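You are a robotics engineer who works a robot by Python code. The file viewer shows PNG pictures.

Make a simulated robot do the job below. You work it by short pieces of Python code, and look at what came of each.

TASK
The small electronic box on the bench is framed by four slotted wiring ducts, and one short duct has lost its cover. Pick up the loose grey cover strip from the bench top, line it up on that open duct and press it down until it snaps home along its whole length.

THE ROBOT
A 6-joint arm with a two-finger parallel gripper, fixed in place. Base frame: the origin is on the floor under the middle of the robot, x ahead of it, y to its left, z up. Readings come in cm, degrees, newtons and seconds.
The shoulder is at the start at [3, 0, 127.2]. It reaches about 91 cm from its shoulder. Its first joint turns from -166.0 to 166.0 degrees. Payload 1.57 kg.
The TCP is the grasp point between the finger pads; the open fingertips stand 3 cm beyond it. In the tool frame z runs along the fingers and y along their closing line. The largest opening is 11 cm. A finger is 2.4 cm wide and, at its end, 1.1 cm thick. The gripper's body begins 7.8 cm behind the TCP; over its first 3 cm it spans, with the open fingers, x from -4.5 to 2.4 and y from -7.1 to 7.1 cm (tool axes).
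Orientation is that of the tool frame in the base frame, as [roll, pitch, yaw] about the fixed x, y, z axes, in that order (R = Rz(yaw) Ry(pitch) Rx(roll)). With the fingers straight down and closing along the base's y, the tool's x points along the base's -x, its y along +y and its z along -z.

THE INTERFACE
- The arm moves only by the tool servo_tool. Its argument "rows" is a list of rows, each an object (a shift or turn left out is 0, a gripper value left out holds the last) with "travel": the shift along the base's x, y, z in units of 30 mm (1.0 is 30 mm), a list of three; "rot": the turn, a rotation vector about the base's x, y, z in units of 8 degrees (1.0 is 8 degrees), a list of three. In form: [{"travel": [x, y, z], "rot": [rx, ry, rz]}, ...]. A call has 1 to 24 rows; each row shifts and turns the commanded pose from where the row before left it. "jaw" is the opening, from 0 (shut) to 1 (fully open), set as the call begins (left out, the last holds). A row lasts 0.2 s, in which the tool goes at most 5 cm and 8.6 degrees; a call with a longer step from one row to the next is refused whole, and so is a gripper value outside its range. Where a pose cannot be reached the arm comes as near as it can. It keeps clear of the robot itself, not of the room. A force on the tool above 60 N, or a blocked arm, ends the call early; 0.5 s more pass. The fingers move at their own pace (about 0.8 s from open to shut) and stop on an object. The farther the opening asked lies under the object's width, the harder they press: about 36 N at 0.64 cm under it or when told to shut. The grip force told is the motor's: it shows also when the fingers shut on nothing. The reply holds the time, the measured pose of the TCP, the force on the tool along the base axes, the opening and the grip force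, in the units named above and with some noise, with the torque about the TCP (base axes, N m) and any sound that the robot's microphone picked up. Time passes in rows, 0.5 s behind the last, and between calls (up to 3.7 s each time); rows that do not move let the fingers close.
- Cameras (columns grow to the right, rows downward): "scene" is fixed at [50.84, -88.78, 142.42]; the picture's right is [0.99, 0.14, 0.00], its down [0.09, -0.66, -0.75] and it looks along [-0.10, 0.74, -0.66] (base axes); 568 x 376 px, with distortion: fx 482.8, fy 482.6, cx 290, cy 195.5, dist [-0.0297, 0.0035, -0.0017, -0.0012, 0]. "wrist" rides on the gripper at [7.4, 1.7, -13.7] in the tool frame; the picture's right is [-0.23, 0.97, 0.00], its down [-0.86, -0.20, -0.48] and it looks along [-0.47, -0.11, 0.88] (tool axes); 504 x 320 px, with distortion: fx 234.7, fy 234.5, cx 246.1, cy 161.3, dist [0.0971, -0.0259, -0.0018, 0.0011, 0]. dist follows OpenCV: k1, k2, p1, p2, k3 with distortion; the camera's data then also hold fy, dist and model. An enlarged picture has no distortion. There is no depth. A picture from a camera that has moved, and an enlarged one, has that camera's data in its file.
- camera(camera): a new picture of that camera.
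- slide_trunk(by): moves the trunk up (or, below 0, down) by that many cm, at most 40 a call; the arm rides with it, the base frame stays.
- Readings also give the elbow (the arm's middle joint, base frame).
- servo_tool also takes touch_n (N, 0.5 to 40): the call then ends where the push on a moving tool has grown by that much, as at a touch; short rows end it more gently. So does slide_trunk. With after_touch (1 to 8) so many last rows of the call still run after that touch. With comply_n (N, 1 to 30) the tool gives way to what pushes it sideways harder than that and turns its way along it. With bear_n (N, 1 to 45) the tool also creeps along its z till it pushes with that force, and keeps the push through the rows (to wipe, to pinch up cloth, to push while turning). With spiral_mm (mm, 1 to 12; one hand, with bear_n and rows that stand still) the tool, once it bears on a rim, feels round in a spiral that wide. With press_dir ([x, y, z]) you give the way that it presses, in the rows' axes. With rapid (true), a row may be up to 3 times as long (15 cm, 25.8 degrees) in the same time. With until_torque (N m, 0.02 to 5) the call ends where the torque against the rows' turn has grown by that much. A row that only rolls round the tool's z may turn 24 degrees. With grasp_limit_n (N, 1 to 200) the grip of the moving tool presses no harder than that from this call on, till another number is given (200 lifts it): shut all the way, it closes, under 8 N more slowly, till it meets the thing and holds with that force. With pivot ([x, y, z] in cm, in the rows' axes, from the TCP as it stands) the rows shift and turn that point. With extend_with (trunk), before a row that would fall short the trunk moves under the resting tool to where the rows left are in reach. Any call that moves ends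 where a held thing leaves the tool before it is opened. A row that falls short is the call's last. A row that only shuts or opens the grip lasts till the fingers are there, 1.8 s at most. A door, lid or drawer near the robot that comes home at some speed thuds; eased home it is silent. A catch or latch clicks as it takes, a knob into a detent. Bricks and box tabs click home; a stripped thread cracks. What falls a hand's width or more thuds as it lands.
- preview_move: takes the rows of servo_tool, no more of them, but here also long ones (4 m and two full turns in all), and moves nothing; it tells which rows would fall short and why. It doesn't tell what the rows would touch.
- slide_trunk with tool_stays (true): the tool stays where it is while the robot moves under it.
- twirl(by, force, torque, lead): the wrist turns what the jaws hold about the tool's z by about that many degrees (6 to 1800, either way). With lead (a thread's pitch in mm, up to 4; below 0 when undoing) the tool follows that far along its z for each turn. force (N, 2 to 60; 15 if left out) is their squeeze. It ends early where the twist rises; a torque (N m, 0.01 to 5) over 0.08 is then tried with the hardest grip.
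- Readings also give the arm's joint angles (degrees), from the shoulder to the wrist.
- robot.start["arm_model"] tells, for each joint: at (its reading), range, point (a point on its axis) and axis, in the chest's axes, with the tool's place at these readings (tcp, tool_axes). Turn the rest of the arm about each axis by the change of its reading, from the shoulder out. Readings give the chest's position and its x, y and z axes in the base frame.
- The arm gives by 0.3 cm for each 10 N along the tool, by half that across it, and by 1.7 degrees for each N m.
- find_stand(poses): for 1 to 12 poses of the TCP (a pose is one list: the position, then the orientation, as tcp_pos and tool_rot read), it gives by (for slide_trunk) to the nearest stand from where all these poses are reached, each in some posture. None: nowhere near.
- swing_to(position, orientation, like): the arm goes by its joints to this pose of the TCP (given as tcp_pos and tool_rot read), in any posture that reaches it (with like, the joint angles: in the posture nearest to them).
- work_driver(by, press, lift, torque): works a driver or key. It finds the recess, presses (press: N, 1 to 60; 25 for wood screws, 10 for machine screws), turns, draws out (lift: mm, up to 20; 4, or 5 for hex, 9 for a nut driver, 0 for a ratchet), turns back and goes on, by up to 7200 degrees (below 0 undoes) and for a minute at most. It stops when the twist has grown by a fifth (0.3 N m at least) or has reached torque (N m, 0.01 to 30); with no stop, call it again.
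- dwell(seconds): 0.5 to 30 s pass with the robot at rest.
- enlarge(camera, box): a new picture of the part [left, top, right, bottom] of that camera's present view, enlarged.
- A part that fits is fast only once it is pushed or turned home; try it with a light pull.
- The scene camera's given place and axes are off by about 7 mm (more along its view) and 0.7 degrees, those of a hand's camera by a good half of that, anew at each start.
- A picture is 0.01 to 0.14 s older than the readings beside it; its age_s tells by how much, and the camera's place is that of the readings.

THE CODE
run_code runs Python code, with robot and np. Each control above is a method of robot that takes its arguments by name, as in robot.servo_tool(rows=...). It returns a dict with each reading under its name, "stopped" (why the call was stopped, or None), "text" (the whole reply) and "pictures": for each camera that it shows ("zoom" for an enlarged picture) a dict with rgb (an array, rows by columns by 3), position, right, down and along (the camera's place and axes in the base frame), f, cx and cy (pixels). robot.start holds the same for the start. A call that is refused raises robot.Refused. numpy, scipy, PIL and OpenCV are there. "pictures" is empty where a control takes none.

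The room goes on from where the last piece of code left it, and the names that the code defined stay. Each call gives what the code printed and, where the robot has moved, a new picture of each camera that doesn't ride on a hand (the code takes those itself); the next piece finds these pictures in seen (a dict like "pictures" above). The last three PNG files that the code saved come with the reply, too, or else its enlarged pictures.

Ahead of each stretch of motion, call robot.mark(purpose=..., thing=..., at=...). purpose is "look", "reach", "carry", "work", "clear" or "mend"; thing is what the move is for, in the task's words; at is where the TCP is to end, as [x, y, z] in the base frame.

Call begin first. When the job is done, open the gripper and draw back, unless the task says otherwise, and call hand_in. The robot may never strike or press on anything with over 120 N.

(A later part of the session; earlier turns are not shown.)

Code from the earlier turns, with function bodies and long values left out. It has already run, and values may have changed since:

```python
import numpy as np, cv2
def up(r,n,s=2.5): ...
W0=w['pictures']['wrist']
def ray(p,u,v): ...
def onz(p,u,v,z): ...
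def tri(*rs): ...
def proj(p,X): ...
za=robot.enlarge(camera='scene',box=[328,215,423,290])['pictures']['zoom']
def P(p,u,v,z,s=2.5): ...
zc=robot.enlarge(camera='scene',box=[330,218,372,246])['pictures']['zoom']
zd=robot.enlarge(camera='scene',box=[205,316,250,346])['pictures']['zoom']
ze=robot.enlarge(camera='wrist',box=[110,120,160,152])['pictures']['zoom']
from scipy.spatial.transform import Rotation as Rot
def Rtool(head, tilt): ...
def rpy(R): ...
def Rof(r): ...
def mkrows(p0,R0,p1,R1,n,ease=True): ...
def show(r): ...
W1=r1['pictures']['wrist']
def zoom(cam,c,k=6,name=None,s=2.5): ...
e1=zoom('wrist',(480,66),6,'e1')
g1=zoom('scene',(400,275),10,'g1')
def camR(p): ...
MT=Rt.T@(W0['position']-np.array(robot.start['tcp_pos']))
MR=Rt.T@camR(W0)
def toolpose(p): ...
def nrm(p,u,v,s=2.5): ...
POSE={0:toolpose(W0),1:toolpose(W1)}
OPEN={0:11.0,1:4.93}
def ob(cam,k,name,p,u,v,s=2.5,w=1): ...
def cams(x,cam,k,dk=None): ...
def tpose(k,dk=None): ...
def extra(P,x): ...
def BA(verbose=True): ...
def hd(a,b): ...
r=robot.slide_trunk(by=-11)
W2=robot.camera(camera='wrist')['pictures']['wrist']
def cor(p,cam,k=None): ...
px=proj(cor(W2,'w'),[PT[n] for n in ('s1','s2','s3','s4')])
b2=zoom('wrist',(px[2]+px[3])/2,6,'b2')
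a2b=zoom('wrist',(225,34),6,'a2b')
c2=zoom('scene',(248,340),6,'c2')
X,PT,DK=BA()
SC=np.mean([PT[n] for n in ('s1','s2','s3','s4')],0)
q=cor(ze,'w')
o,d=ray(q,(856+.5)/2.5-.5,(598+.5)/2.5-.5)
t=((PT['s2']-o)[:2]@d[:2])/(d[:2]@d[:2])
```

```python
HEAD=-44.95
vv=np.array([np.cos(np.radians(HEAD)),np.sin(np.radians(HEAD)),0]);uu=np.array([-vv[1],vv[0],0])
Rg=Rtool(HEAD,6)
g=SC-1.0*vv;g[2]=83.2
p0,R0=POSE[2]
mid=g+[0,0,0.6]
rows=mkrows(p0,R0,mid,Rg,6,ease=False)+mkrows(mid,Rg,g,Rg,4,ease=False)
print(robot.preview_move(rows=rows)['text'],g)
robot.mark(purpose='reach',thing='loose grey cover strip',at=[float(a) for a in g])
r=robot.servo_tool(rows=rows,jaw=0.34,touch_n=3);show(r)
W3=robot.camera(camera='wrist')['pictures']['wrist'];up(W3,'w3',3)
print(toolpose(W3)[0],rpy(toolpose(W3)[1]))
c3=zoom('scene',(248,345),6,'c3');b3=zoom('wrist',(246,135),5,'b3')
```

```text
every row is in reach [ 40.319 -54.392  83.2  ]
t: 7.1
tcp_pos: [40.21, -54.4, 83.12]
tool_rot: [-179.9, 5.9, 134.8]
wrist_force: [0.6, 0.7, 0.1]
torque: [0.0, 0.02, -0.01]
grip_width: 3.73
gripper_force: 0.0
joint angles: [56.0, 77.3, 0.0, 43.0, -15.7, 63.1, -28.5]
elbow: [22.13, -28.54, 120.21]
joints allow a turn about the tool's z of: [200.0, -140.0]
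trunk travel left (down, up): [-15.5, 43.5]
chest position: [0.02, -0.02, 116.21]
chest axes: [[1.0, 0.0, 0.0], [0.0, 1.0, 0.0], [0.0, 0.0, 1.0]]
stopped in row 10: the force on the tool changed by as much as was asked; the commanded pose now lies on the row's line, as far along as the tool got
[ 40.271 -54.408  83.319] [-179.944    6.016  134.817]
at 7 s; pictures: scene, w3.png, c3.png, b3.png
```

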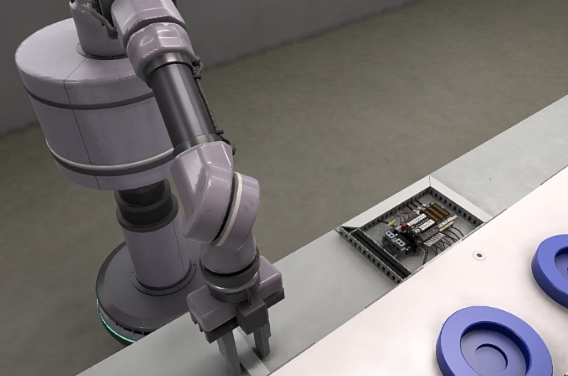

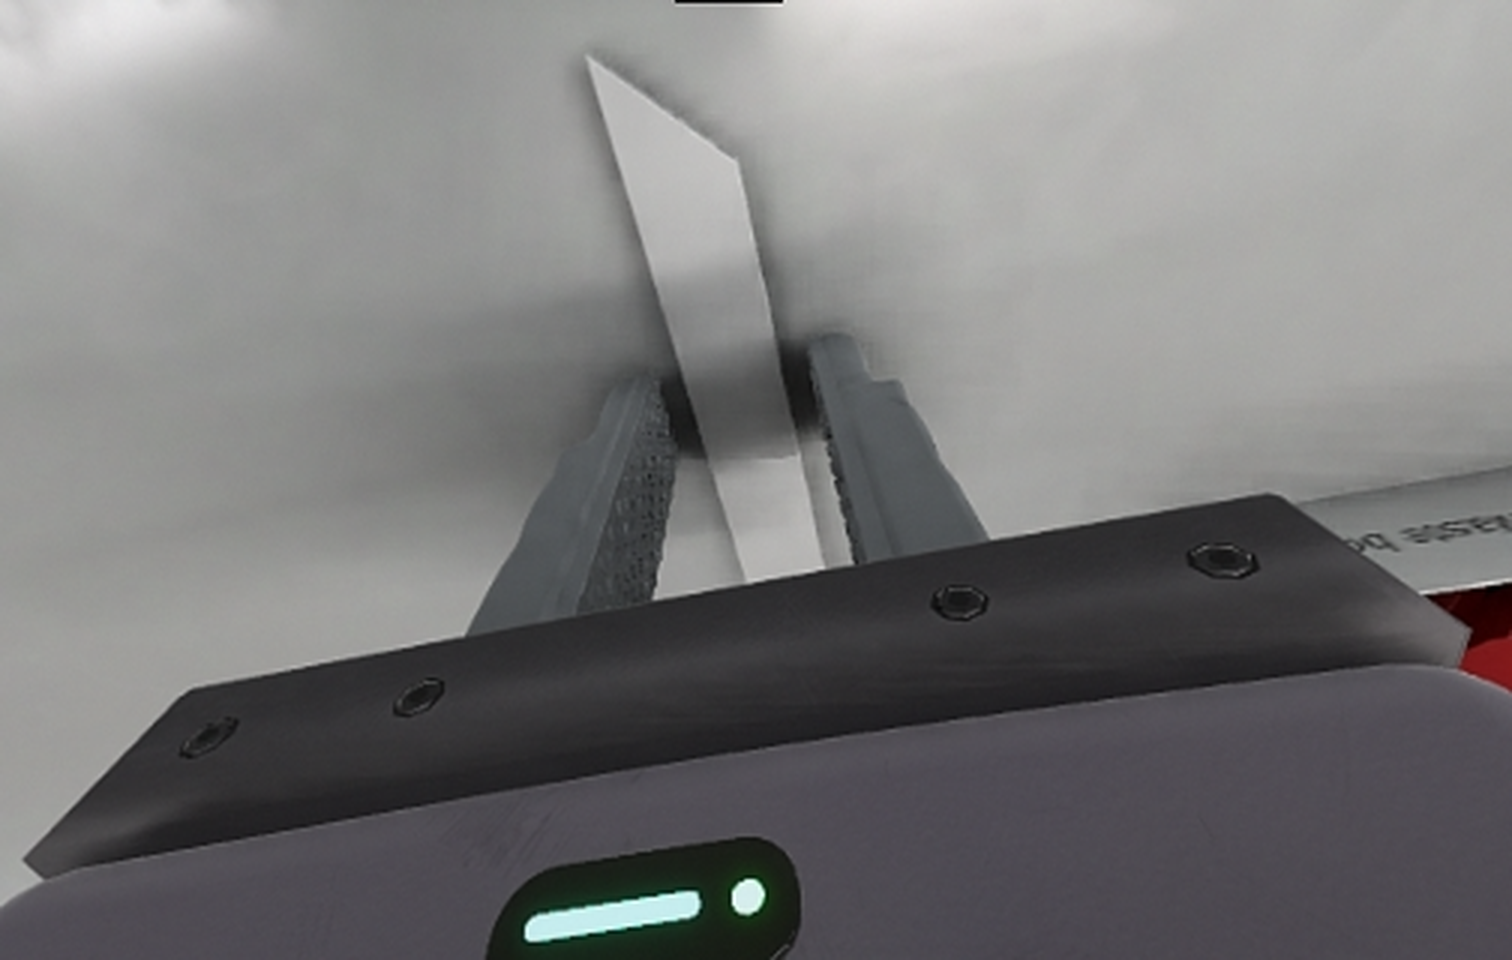

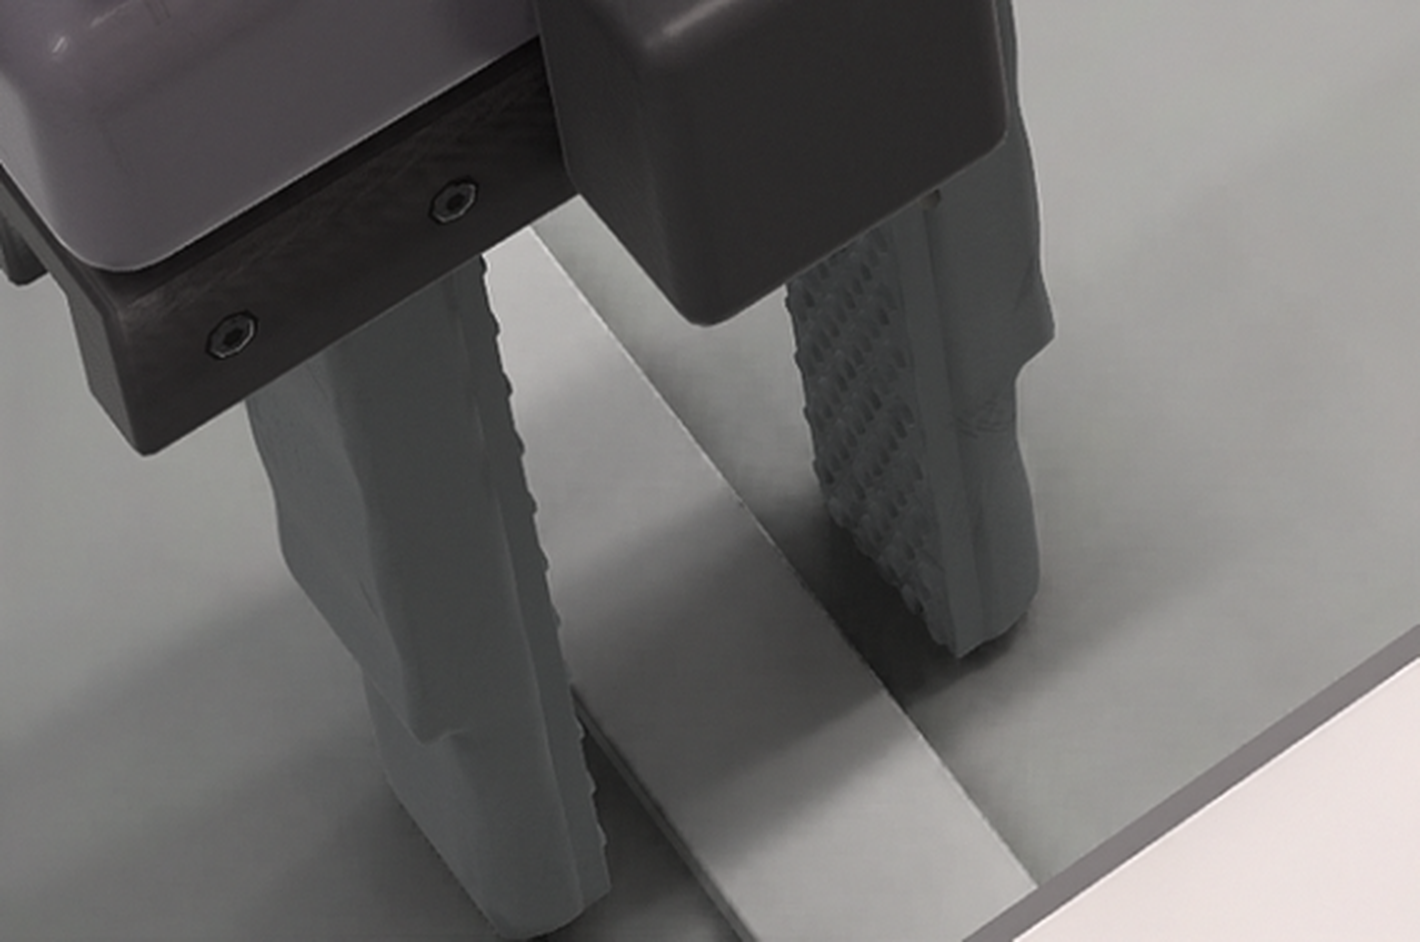

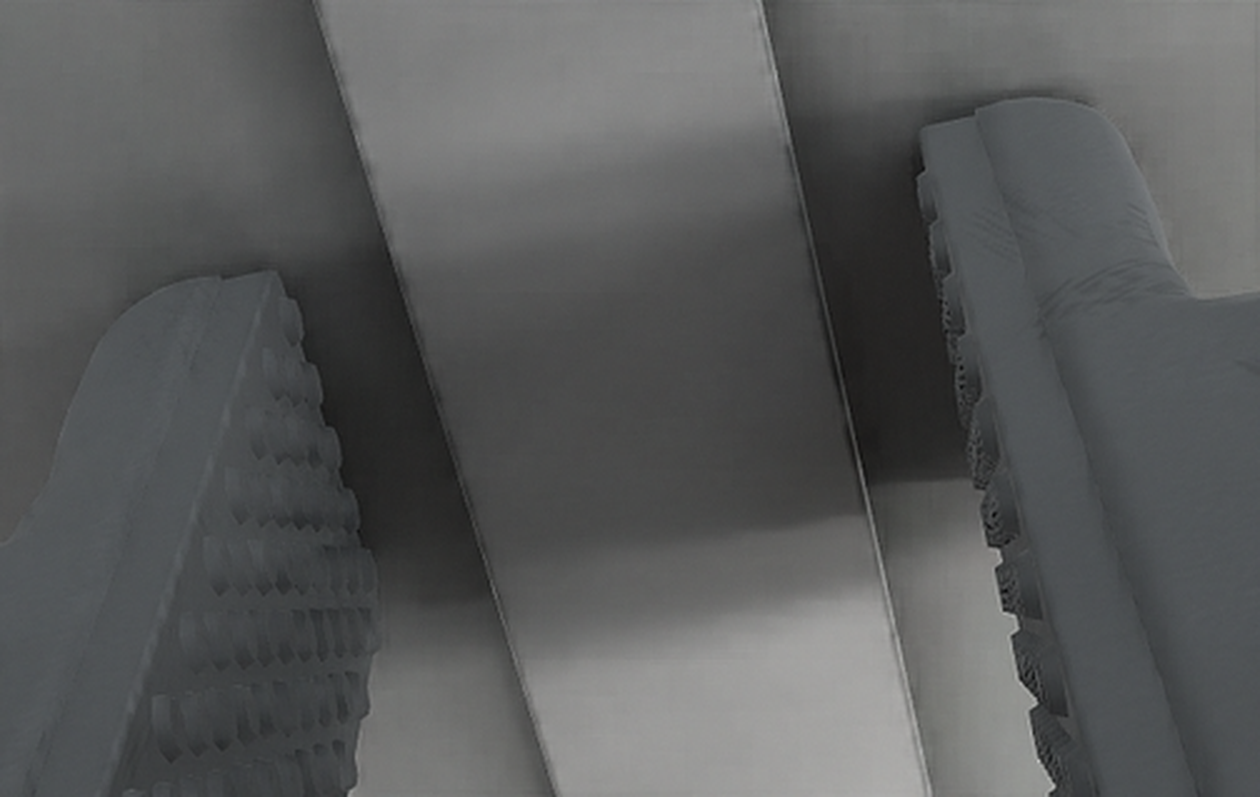

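```python
MT=Rof(robot.start).T@(W0['position']-np.array([32.06,-31.71,101.61]))
POSE={0:toolpose(W0),1:toolpose(W1),2:toolpose(W2),3:toolpose(W3)};OPEN[3]=3.73
ob('w',3,('F',1,-1),b3,276,270);ob('w',3,('F',1,1),b3,920,127)
ob('s',3,('F',-1,-1),c3,611,889);ob('s',3,('F',-1,1),c3,957,660)
a3=zoom('wrist',(222,36),6,'a3')
X,PT,DK=BA()
print((proj(cor(a3,'w'),[PT['s1'],PT['s2']])+.5)*2.5-.5, POSE[3][0])
```

```text
cost 10.297641827019334 scene [ 0.044 -0.041  0.267 -0.262  0.043 -0.245] wrist [-0.687 -0.143 -0.027 -0.078 -0.047 -0.315] fing [-0.017  0.085 -0.004]
D [ 62.024 -39.025  82.058] [0.056 0.055 0.089]
h1 [ 61.643 -38.581  80.944] [0.079 0.06  0.11 ]
h2 [ 60.846 -37.79   80.947] [0.057 0.058 0.093]
s1 [ 34.199 -49.97   80.344] [0.021 0.019 0.065]
s2 [ 37.542 -49.979  80.344] [0.021 0.019 0.065]
s3 [ 46.26  -58.693  80.344] [0.037 0.035 0.066]
s4 [ 46.244 -62.014  80.344] [0.043 0.046 0.066]
[[242.037 122.414]
 [993.388 629.298]] [ 40.306 -54.472  83.226]
at 7 s; pictures: a3.png
```

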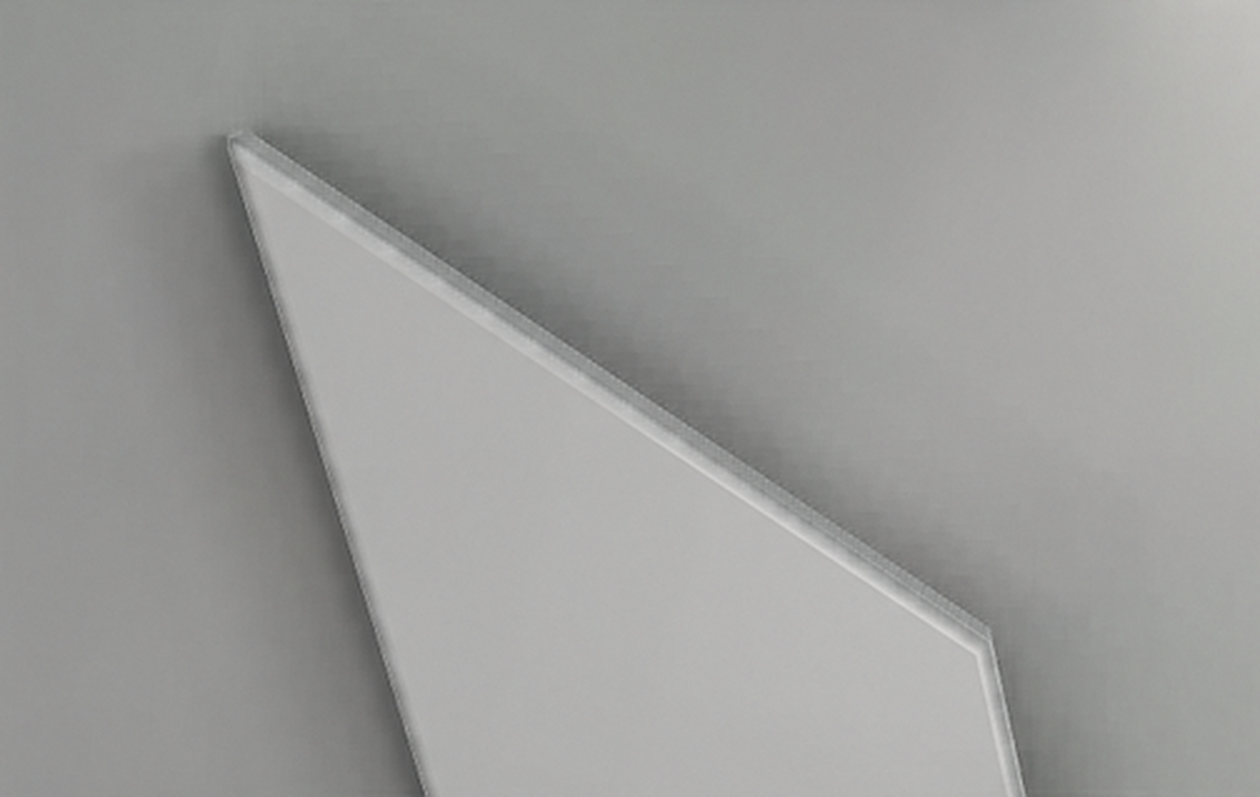

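```python
ob('w',3,'s1',a3,231,143);ob('w',3,'s2',a3,988,646)
robot.mark(purpose='reach',thing='loose grey cover strip',at=[float(a) for a in g])
r=robot.servo_tool(rows=[{}],jaw=0,grasp_limit_n=25);show(r)
W4=robot.camera(camera='wrist')['pictures']['wrist']
print(toolpose(W4)[0],rpy(toolpose(W4)[1]))
c4=zoom('scene',(248,345),6,'c4');b4=zoom('wrist',(250,150),3.5,'b4');a4=zoom('wrist',(222,36),6,'a4')
```

```text
t: 8.0
tcp_pos: [40.21, -54.4, 83.12]
tool_rot: [-179.9, 5.9, 134.8]
wrist_force: [-0.2, 0.0, -0.5]
mean force: [-0.18, 0.07, 0.19]
torque: [0.02, 0.0, 0.05]
grip_width: 2.28
gripper_force: 22.1
joint angles: [56.0, 77.3, 0.0, 43.0, -15.7, 63.1, -28.5]
elbow: [22.13, -28.54, 120.21]
joints allow a turn about the tool's z of: [200.0, -140.0]
trunk travel left (down, up): [-15.5, 43.5]
chest position: [0.02, -0.02, 116.21]
chest axes: [[1.0, 0.0, 0.0], [0.0, 1.0, 0.0], [0.0, 0.0, 1.0]]
[ 40.304 -54.47   83.224] [-179.947    6.007  134.809]
at 8 s; pictures: scene, c4.png, b4.png, a4.png
```

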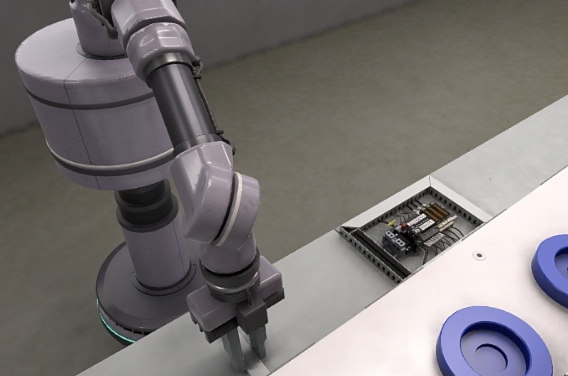

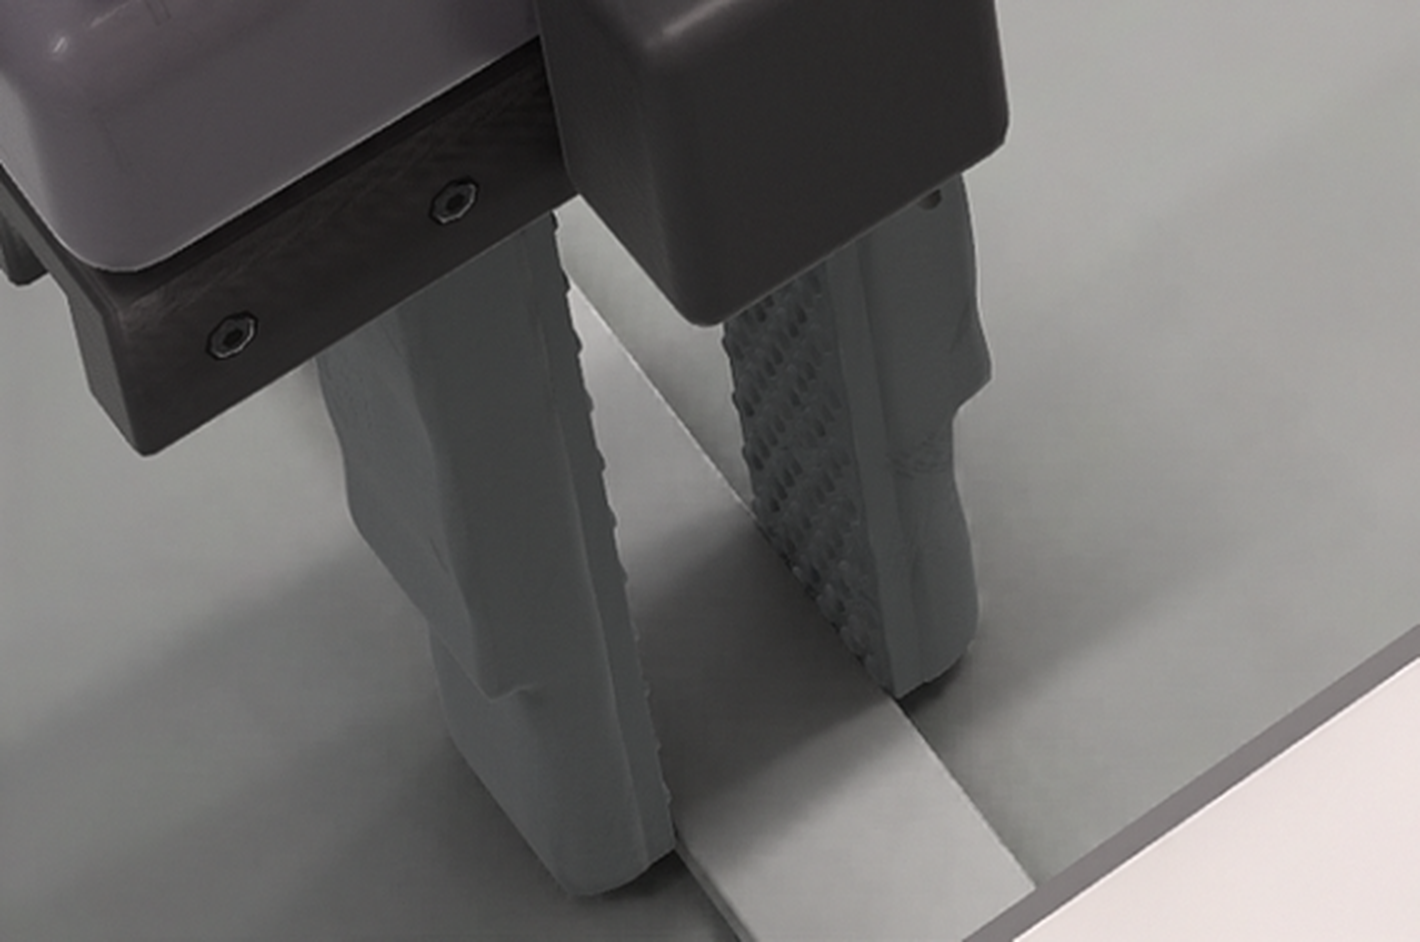

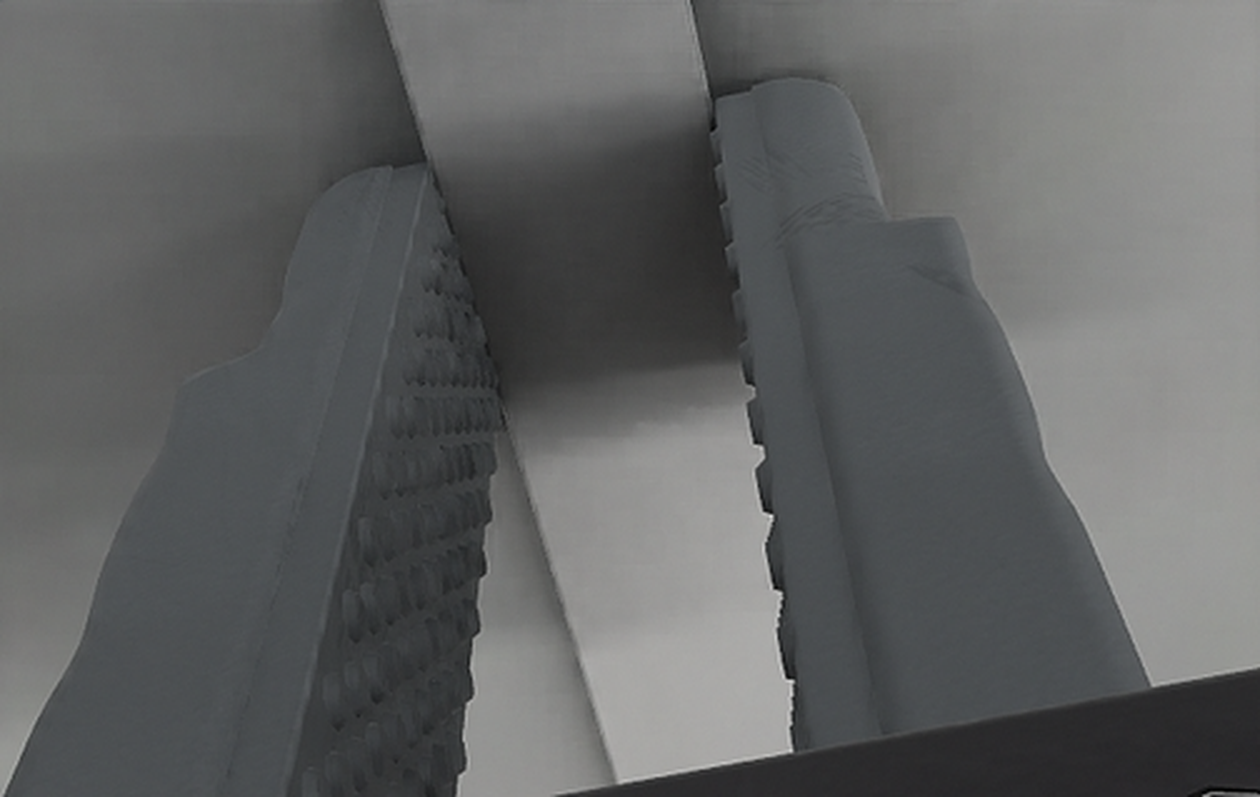

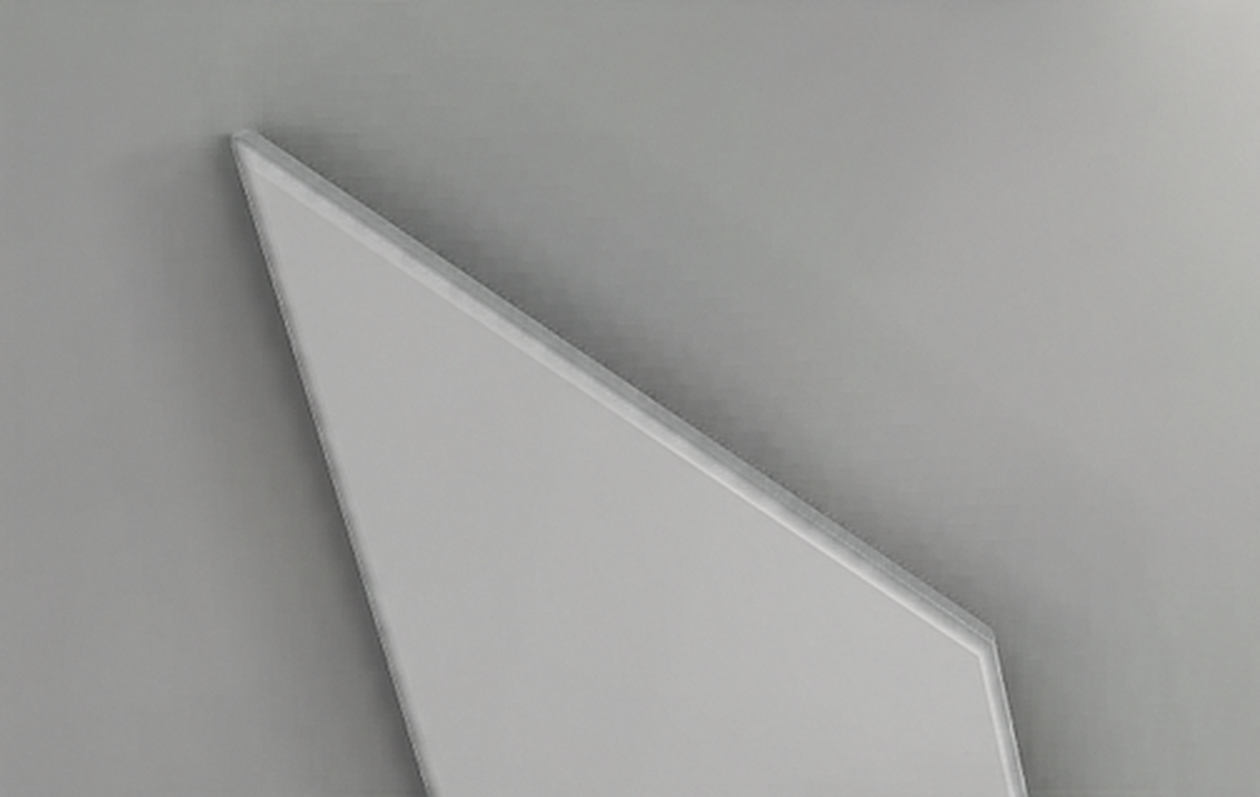

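```python
X,PT,DK=BA()
def uv(p): p=np.array(p);return np.array([(p[0]+p[1])/2**.5,(p[0]-p[1])/2**.5,p[2]])
def xy(q): return np.array([(q[0]+q[1])/2**.5,(q[0]-q[1])/2**.5,q[2]])
zr=PT['D'][2]
A=P(cor(zc,'s'),330,283,zr);B=P(cor(zc,'s'),641,546,zr);C=P(cor(zc,'s'),970,348,zr);D=P(cor(g1,'s'),764,595,zr);E=P(cor(g1,'s'),1020,425,zr);A2=P(cor(e1,'w'),897,692,zr)
for n,q in zip(['A','B','C','D','E','A2'],(A,B,C,D,E,A2)): print(n,q,uv(q))
print([uv(PT[n]) for n in ('s1','s2','s3','s4')])
print('waste',uv(P(cor(W1,'w'),985,347,80,3)),uv(P(cor(W1,'w'),1258,285,80,3)),[uv(P(cor(W1,'w'),1012,378,z,3)) for z in (82,83,84,85)])
q=cor(za,'s');print('block base',uv(P(q,1030,535,80.3)),uv(P(q,790,345,80.3)),[uv(P(q,1040,392,z)) for z in (82,82.5,83,83.5)])
```

```text
cost 14.380393315004653 scene [ 0.087 -0.007  0.3   -0.241  0.006 -0.223] wrist [-0.661 -0.117 -0.023 -0.176 -0.105 -0.311] fing [-0.017  0.086 -0.006]
D [ 61.991 -39.073  82.097] [0.055 0.052 0.087]
h1 [ 61.608 -38.633  80.986] [0.077 0.056 0.108]
h2 [ 60.813 -37.843  80.991] [0.055 0.054 0.09 ]
s1 [ 34.202 -49.995  80.391] [0.019 0.017 0.063]
s2 [ 37.546 -49.998  80.391] [0.018 0.017 0.063]
s3 [ 46.252 -58.709  80.391] [0.035 0.034 0.063]
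s4 [ 46.237 -62.031  80.391] [0.042 0.045 0.063]
A [ 51.518 -28.601  82.097] [16.205 56.652 82.097]
B [ 53.214 -30.269  82.097] [16.224 59.032 82.097]
C [ 54.84  -28.607  82.097] [18.55  59.006 82.097]
D [ 61.991 -39.074  82.097] [16.205 71.464 82.097]
E [ 63.682 -37.441  82.097] [18.556 71.505 82.097]
A2 [ 63.677 -40.772  82.097] [16.196 73.857 82.097]
[array([-11.167,  59.536,  80.391]), array([-8.805, 61.903, 80.391]), array([-8.809, 74.219, 80.391]), array([-11.168,  76.557,  80.391])]
waste [ 0.01  74.184 80.   ] [11.12  74.223 80.   ] [array([ 0.535, 74.925, 82.   ]), array([ 0.214, 74.351, 83.   ]), array([-0.106, 73.777, 84.   ]), array([-0.426, 73.204, 85.   ])]
block base [20.859 67.226 80.3  ] [20.756 62.805 80.3  ] [array([21.531, 66.418, 82.   ]), array([21.132, 66.685, 82.5  ]), array([20.732, 66.952, 83.   ]), array([20.332, 67.219, 83.5  ])]
at 8 s; pictures: none, as the robot has not moved
```

```python
from scipy.interpolate import PchipInterpolator
def pathrows(pts,ts,n,rv=None):
    f=PchipInterpolator(ts,np.array(pts,float));q=f(np.linspace(ts[0],ts[-1],n+1));d=np.diff(q,axis=0)
    s=np.linspace(0,1,n+1);s=np.diff(3*s**2-2*s**3)
    rv=np.zeros(3) if rv is None else np.array(rv)
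    return [{'travel':[float(a) for a in d[i]/3],'rot':[float(a) for a in rv*s[i]/8]} for i in range(n)]
pts=[xy(q) for q in ([0,0,0],[0,0,0.5],[0.3,-0.3,3],[4,-1.2,5.3],[14,-2.4,5.8],[24,-2.8,5.2],[27.1,-2.8,4.0],[27.37,-2.8,3.3])]
rows=pathrows(pts,[0,1.5,4,6.5,10,13.5,16,18],18)
p4=toolpose(W4)[0]
print(robot.preview_move(rows=rows)['text'])
robot.mark(purpose='carry',thing='loose grey cover strip',at=[float(a) for a in p4+xy([27.37,-2.8,2.0])])
r=robot.servo_tool(rows=rows);show(r)
W5=robot.camera(camera='wrist')['pictures']['wrist'];up(W5,'w5',3)
print(uv(toolpose(W5)[0])-uv(p4),toolpose(W5)[0],rpy(toolpose(W5)[1]))
a5=zoom('wrist',(222,36),6,'a5');c5=zoom('scene',(375,250),5,'c5')
```

```text
every row is in reach
t: 11.9
tcp_pos: [57.77, -33.16, 86.31]
tool_rot: [-179.8, 5.9, 134.7]
wrist_force: [0.6, 0.0, 0.1]
torque: [0.03, -0.02, -0.02]
grip_width: 2.28
gripper_force: 22.1
joint angles: [30.6, 68.6, 0.0, 55.6, -17.7, 58.6, 0.2]
elbow: [31.85, -17.05, 125.46]
joints allow a turn about the tool's z of: [170.0, -170.0]
trunk travel left (down, up): [-15.5, 43.5]
chest position: [0.03, -0.02, 116.21]
chest axes: [[1.0, 0.0, -0.0001], [0.0, 1.0, 0.0], [0.0001, 0.0, 1.0]]
[27.521 -2.799  3.139] [ 57.785 -33.031  86.363] [-179.922    5.994  134.709]
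at 12 s; pictures: scene, w5.png, a5.png, c5.png
```

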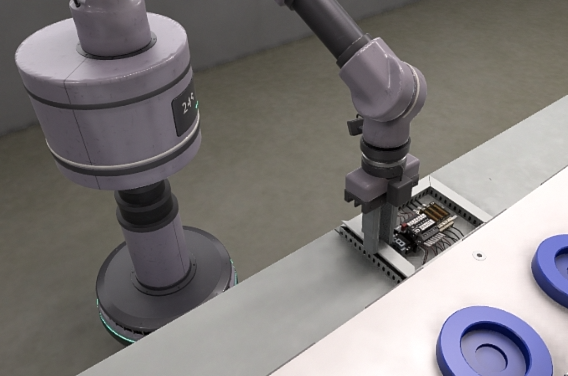

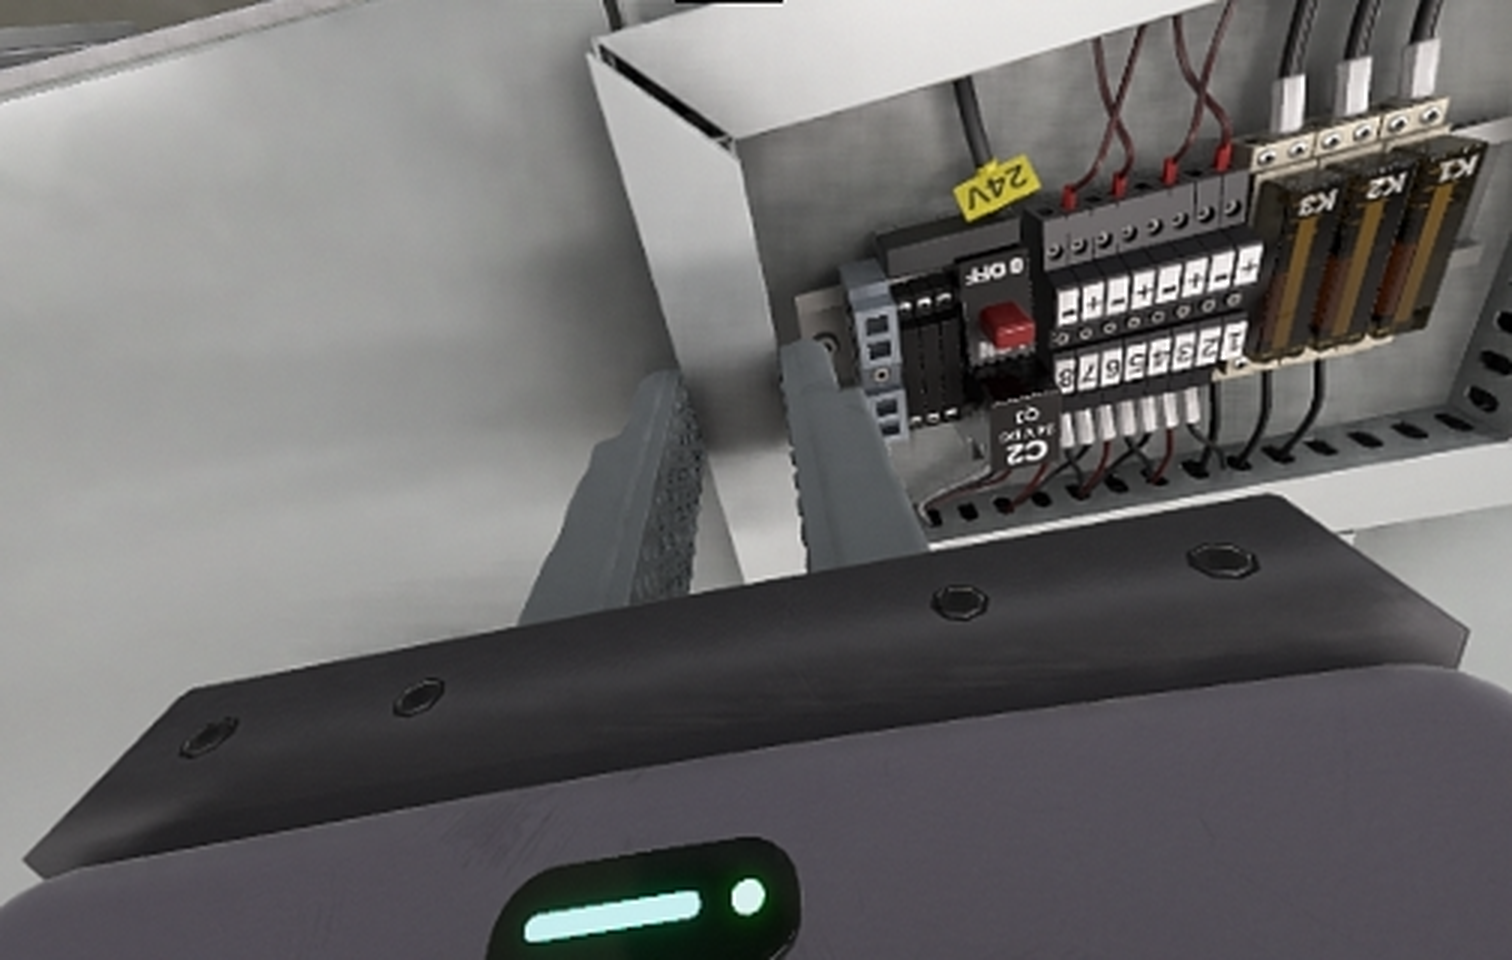

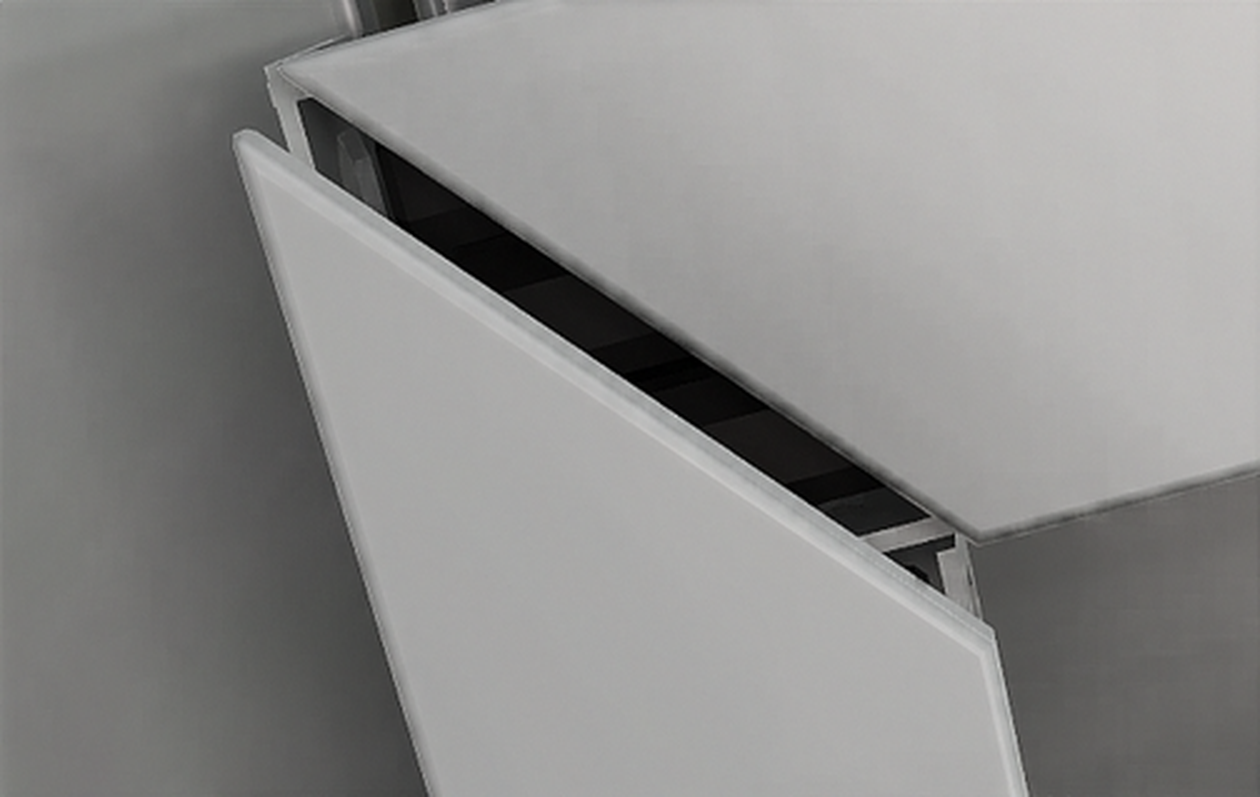

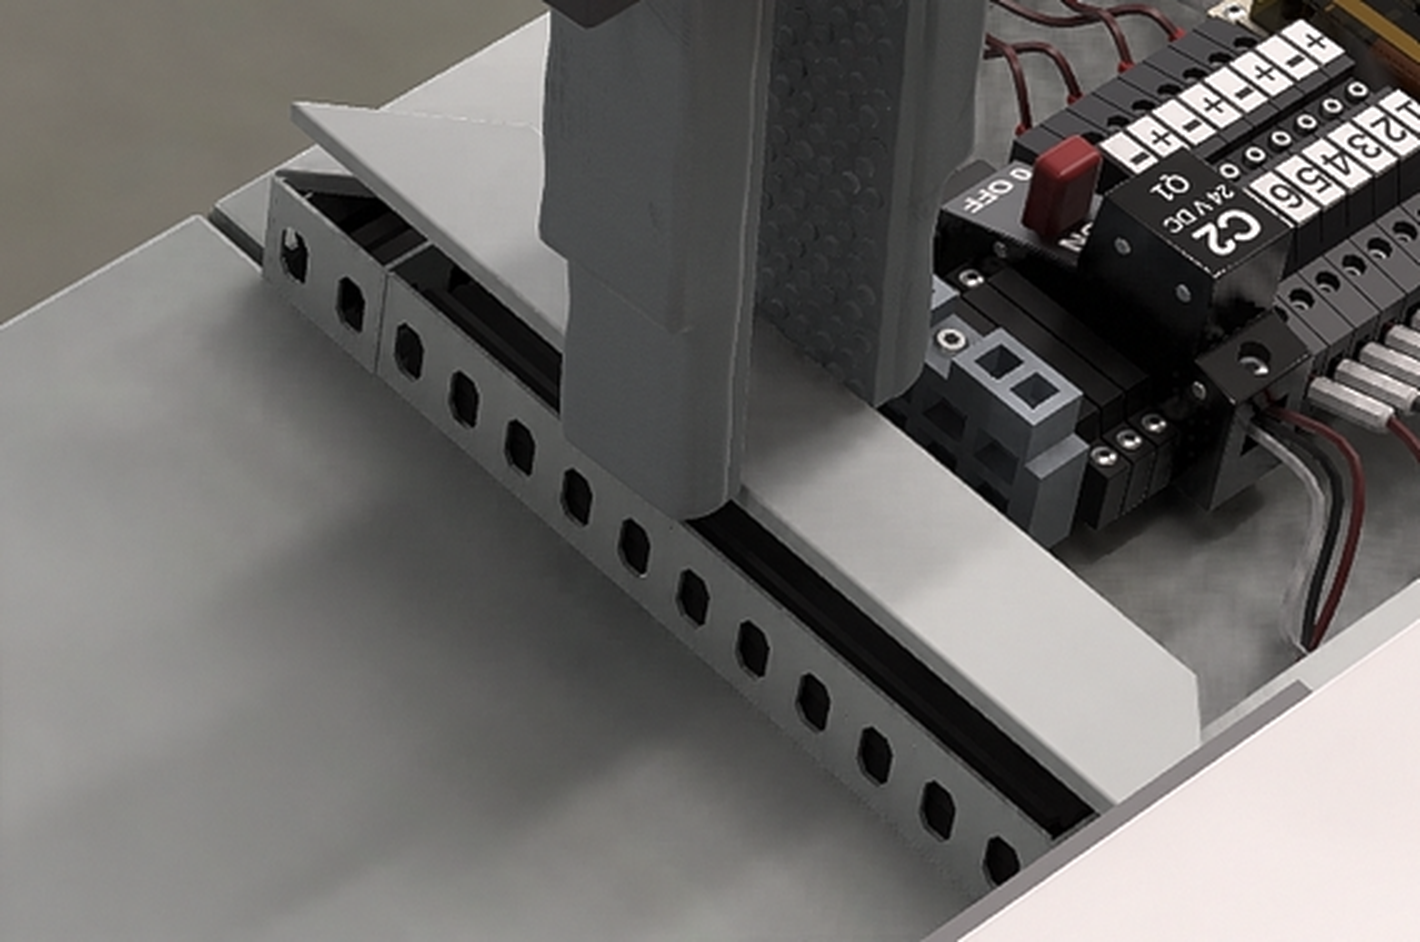

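```python
d5=zoom('scene',(355,229),12,'d5');e5=zoom('scene',(404,273),12,'e5');b5=zoom('wrist',(250,165),5,'b5')
```

```text
at 12 s; pictures: d5.png, e5.png, b5.png
```

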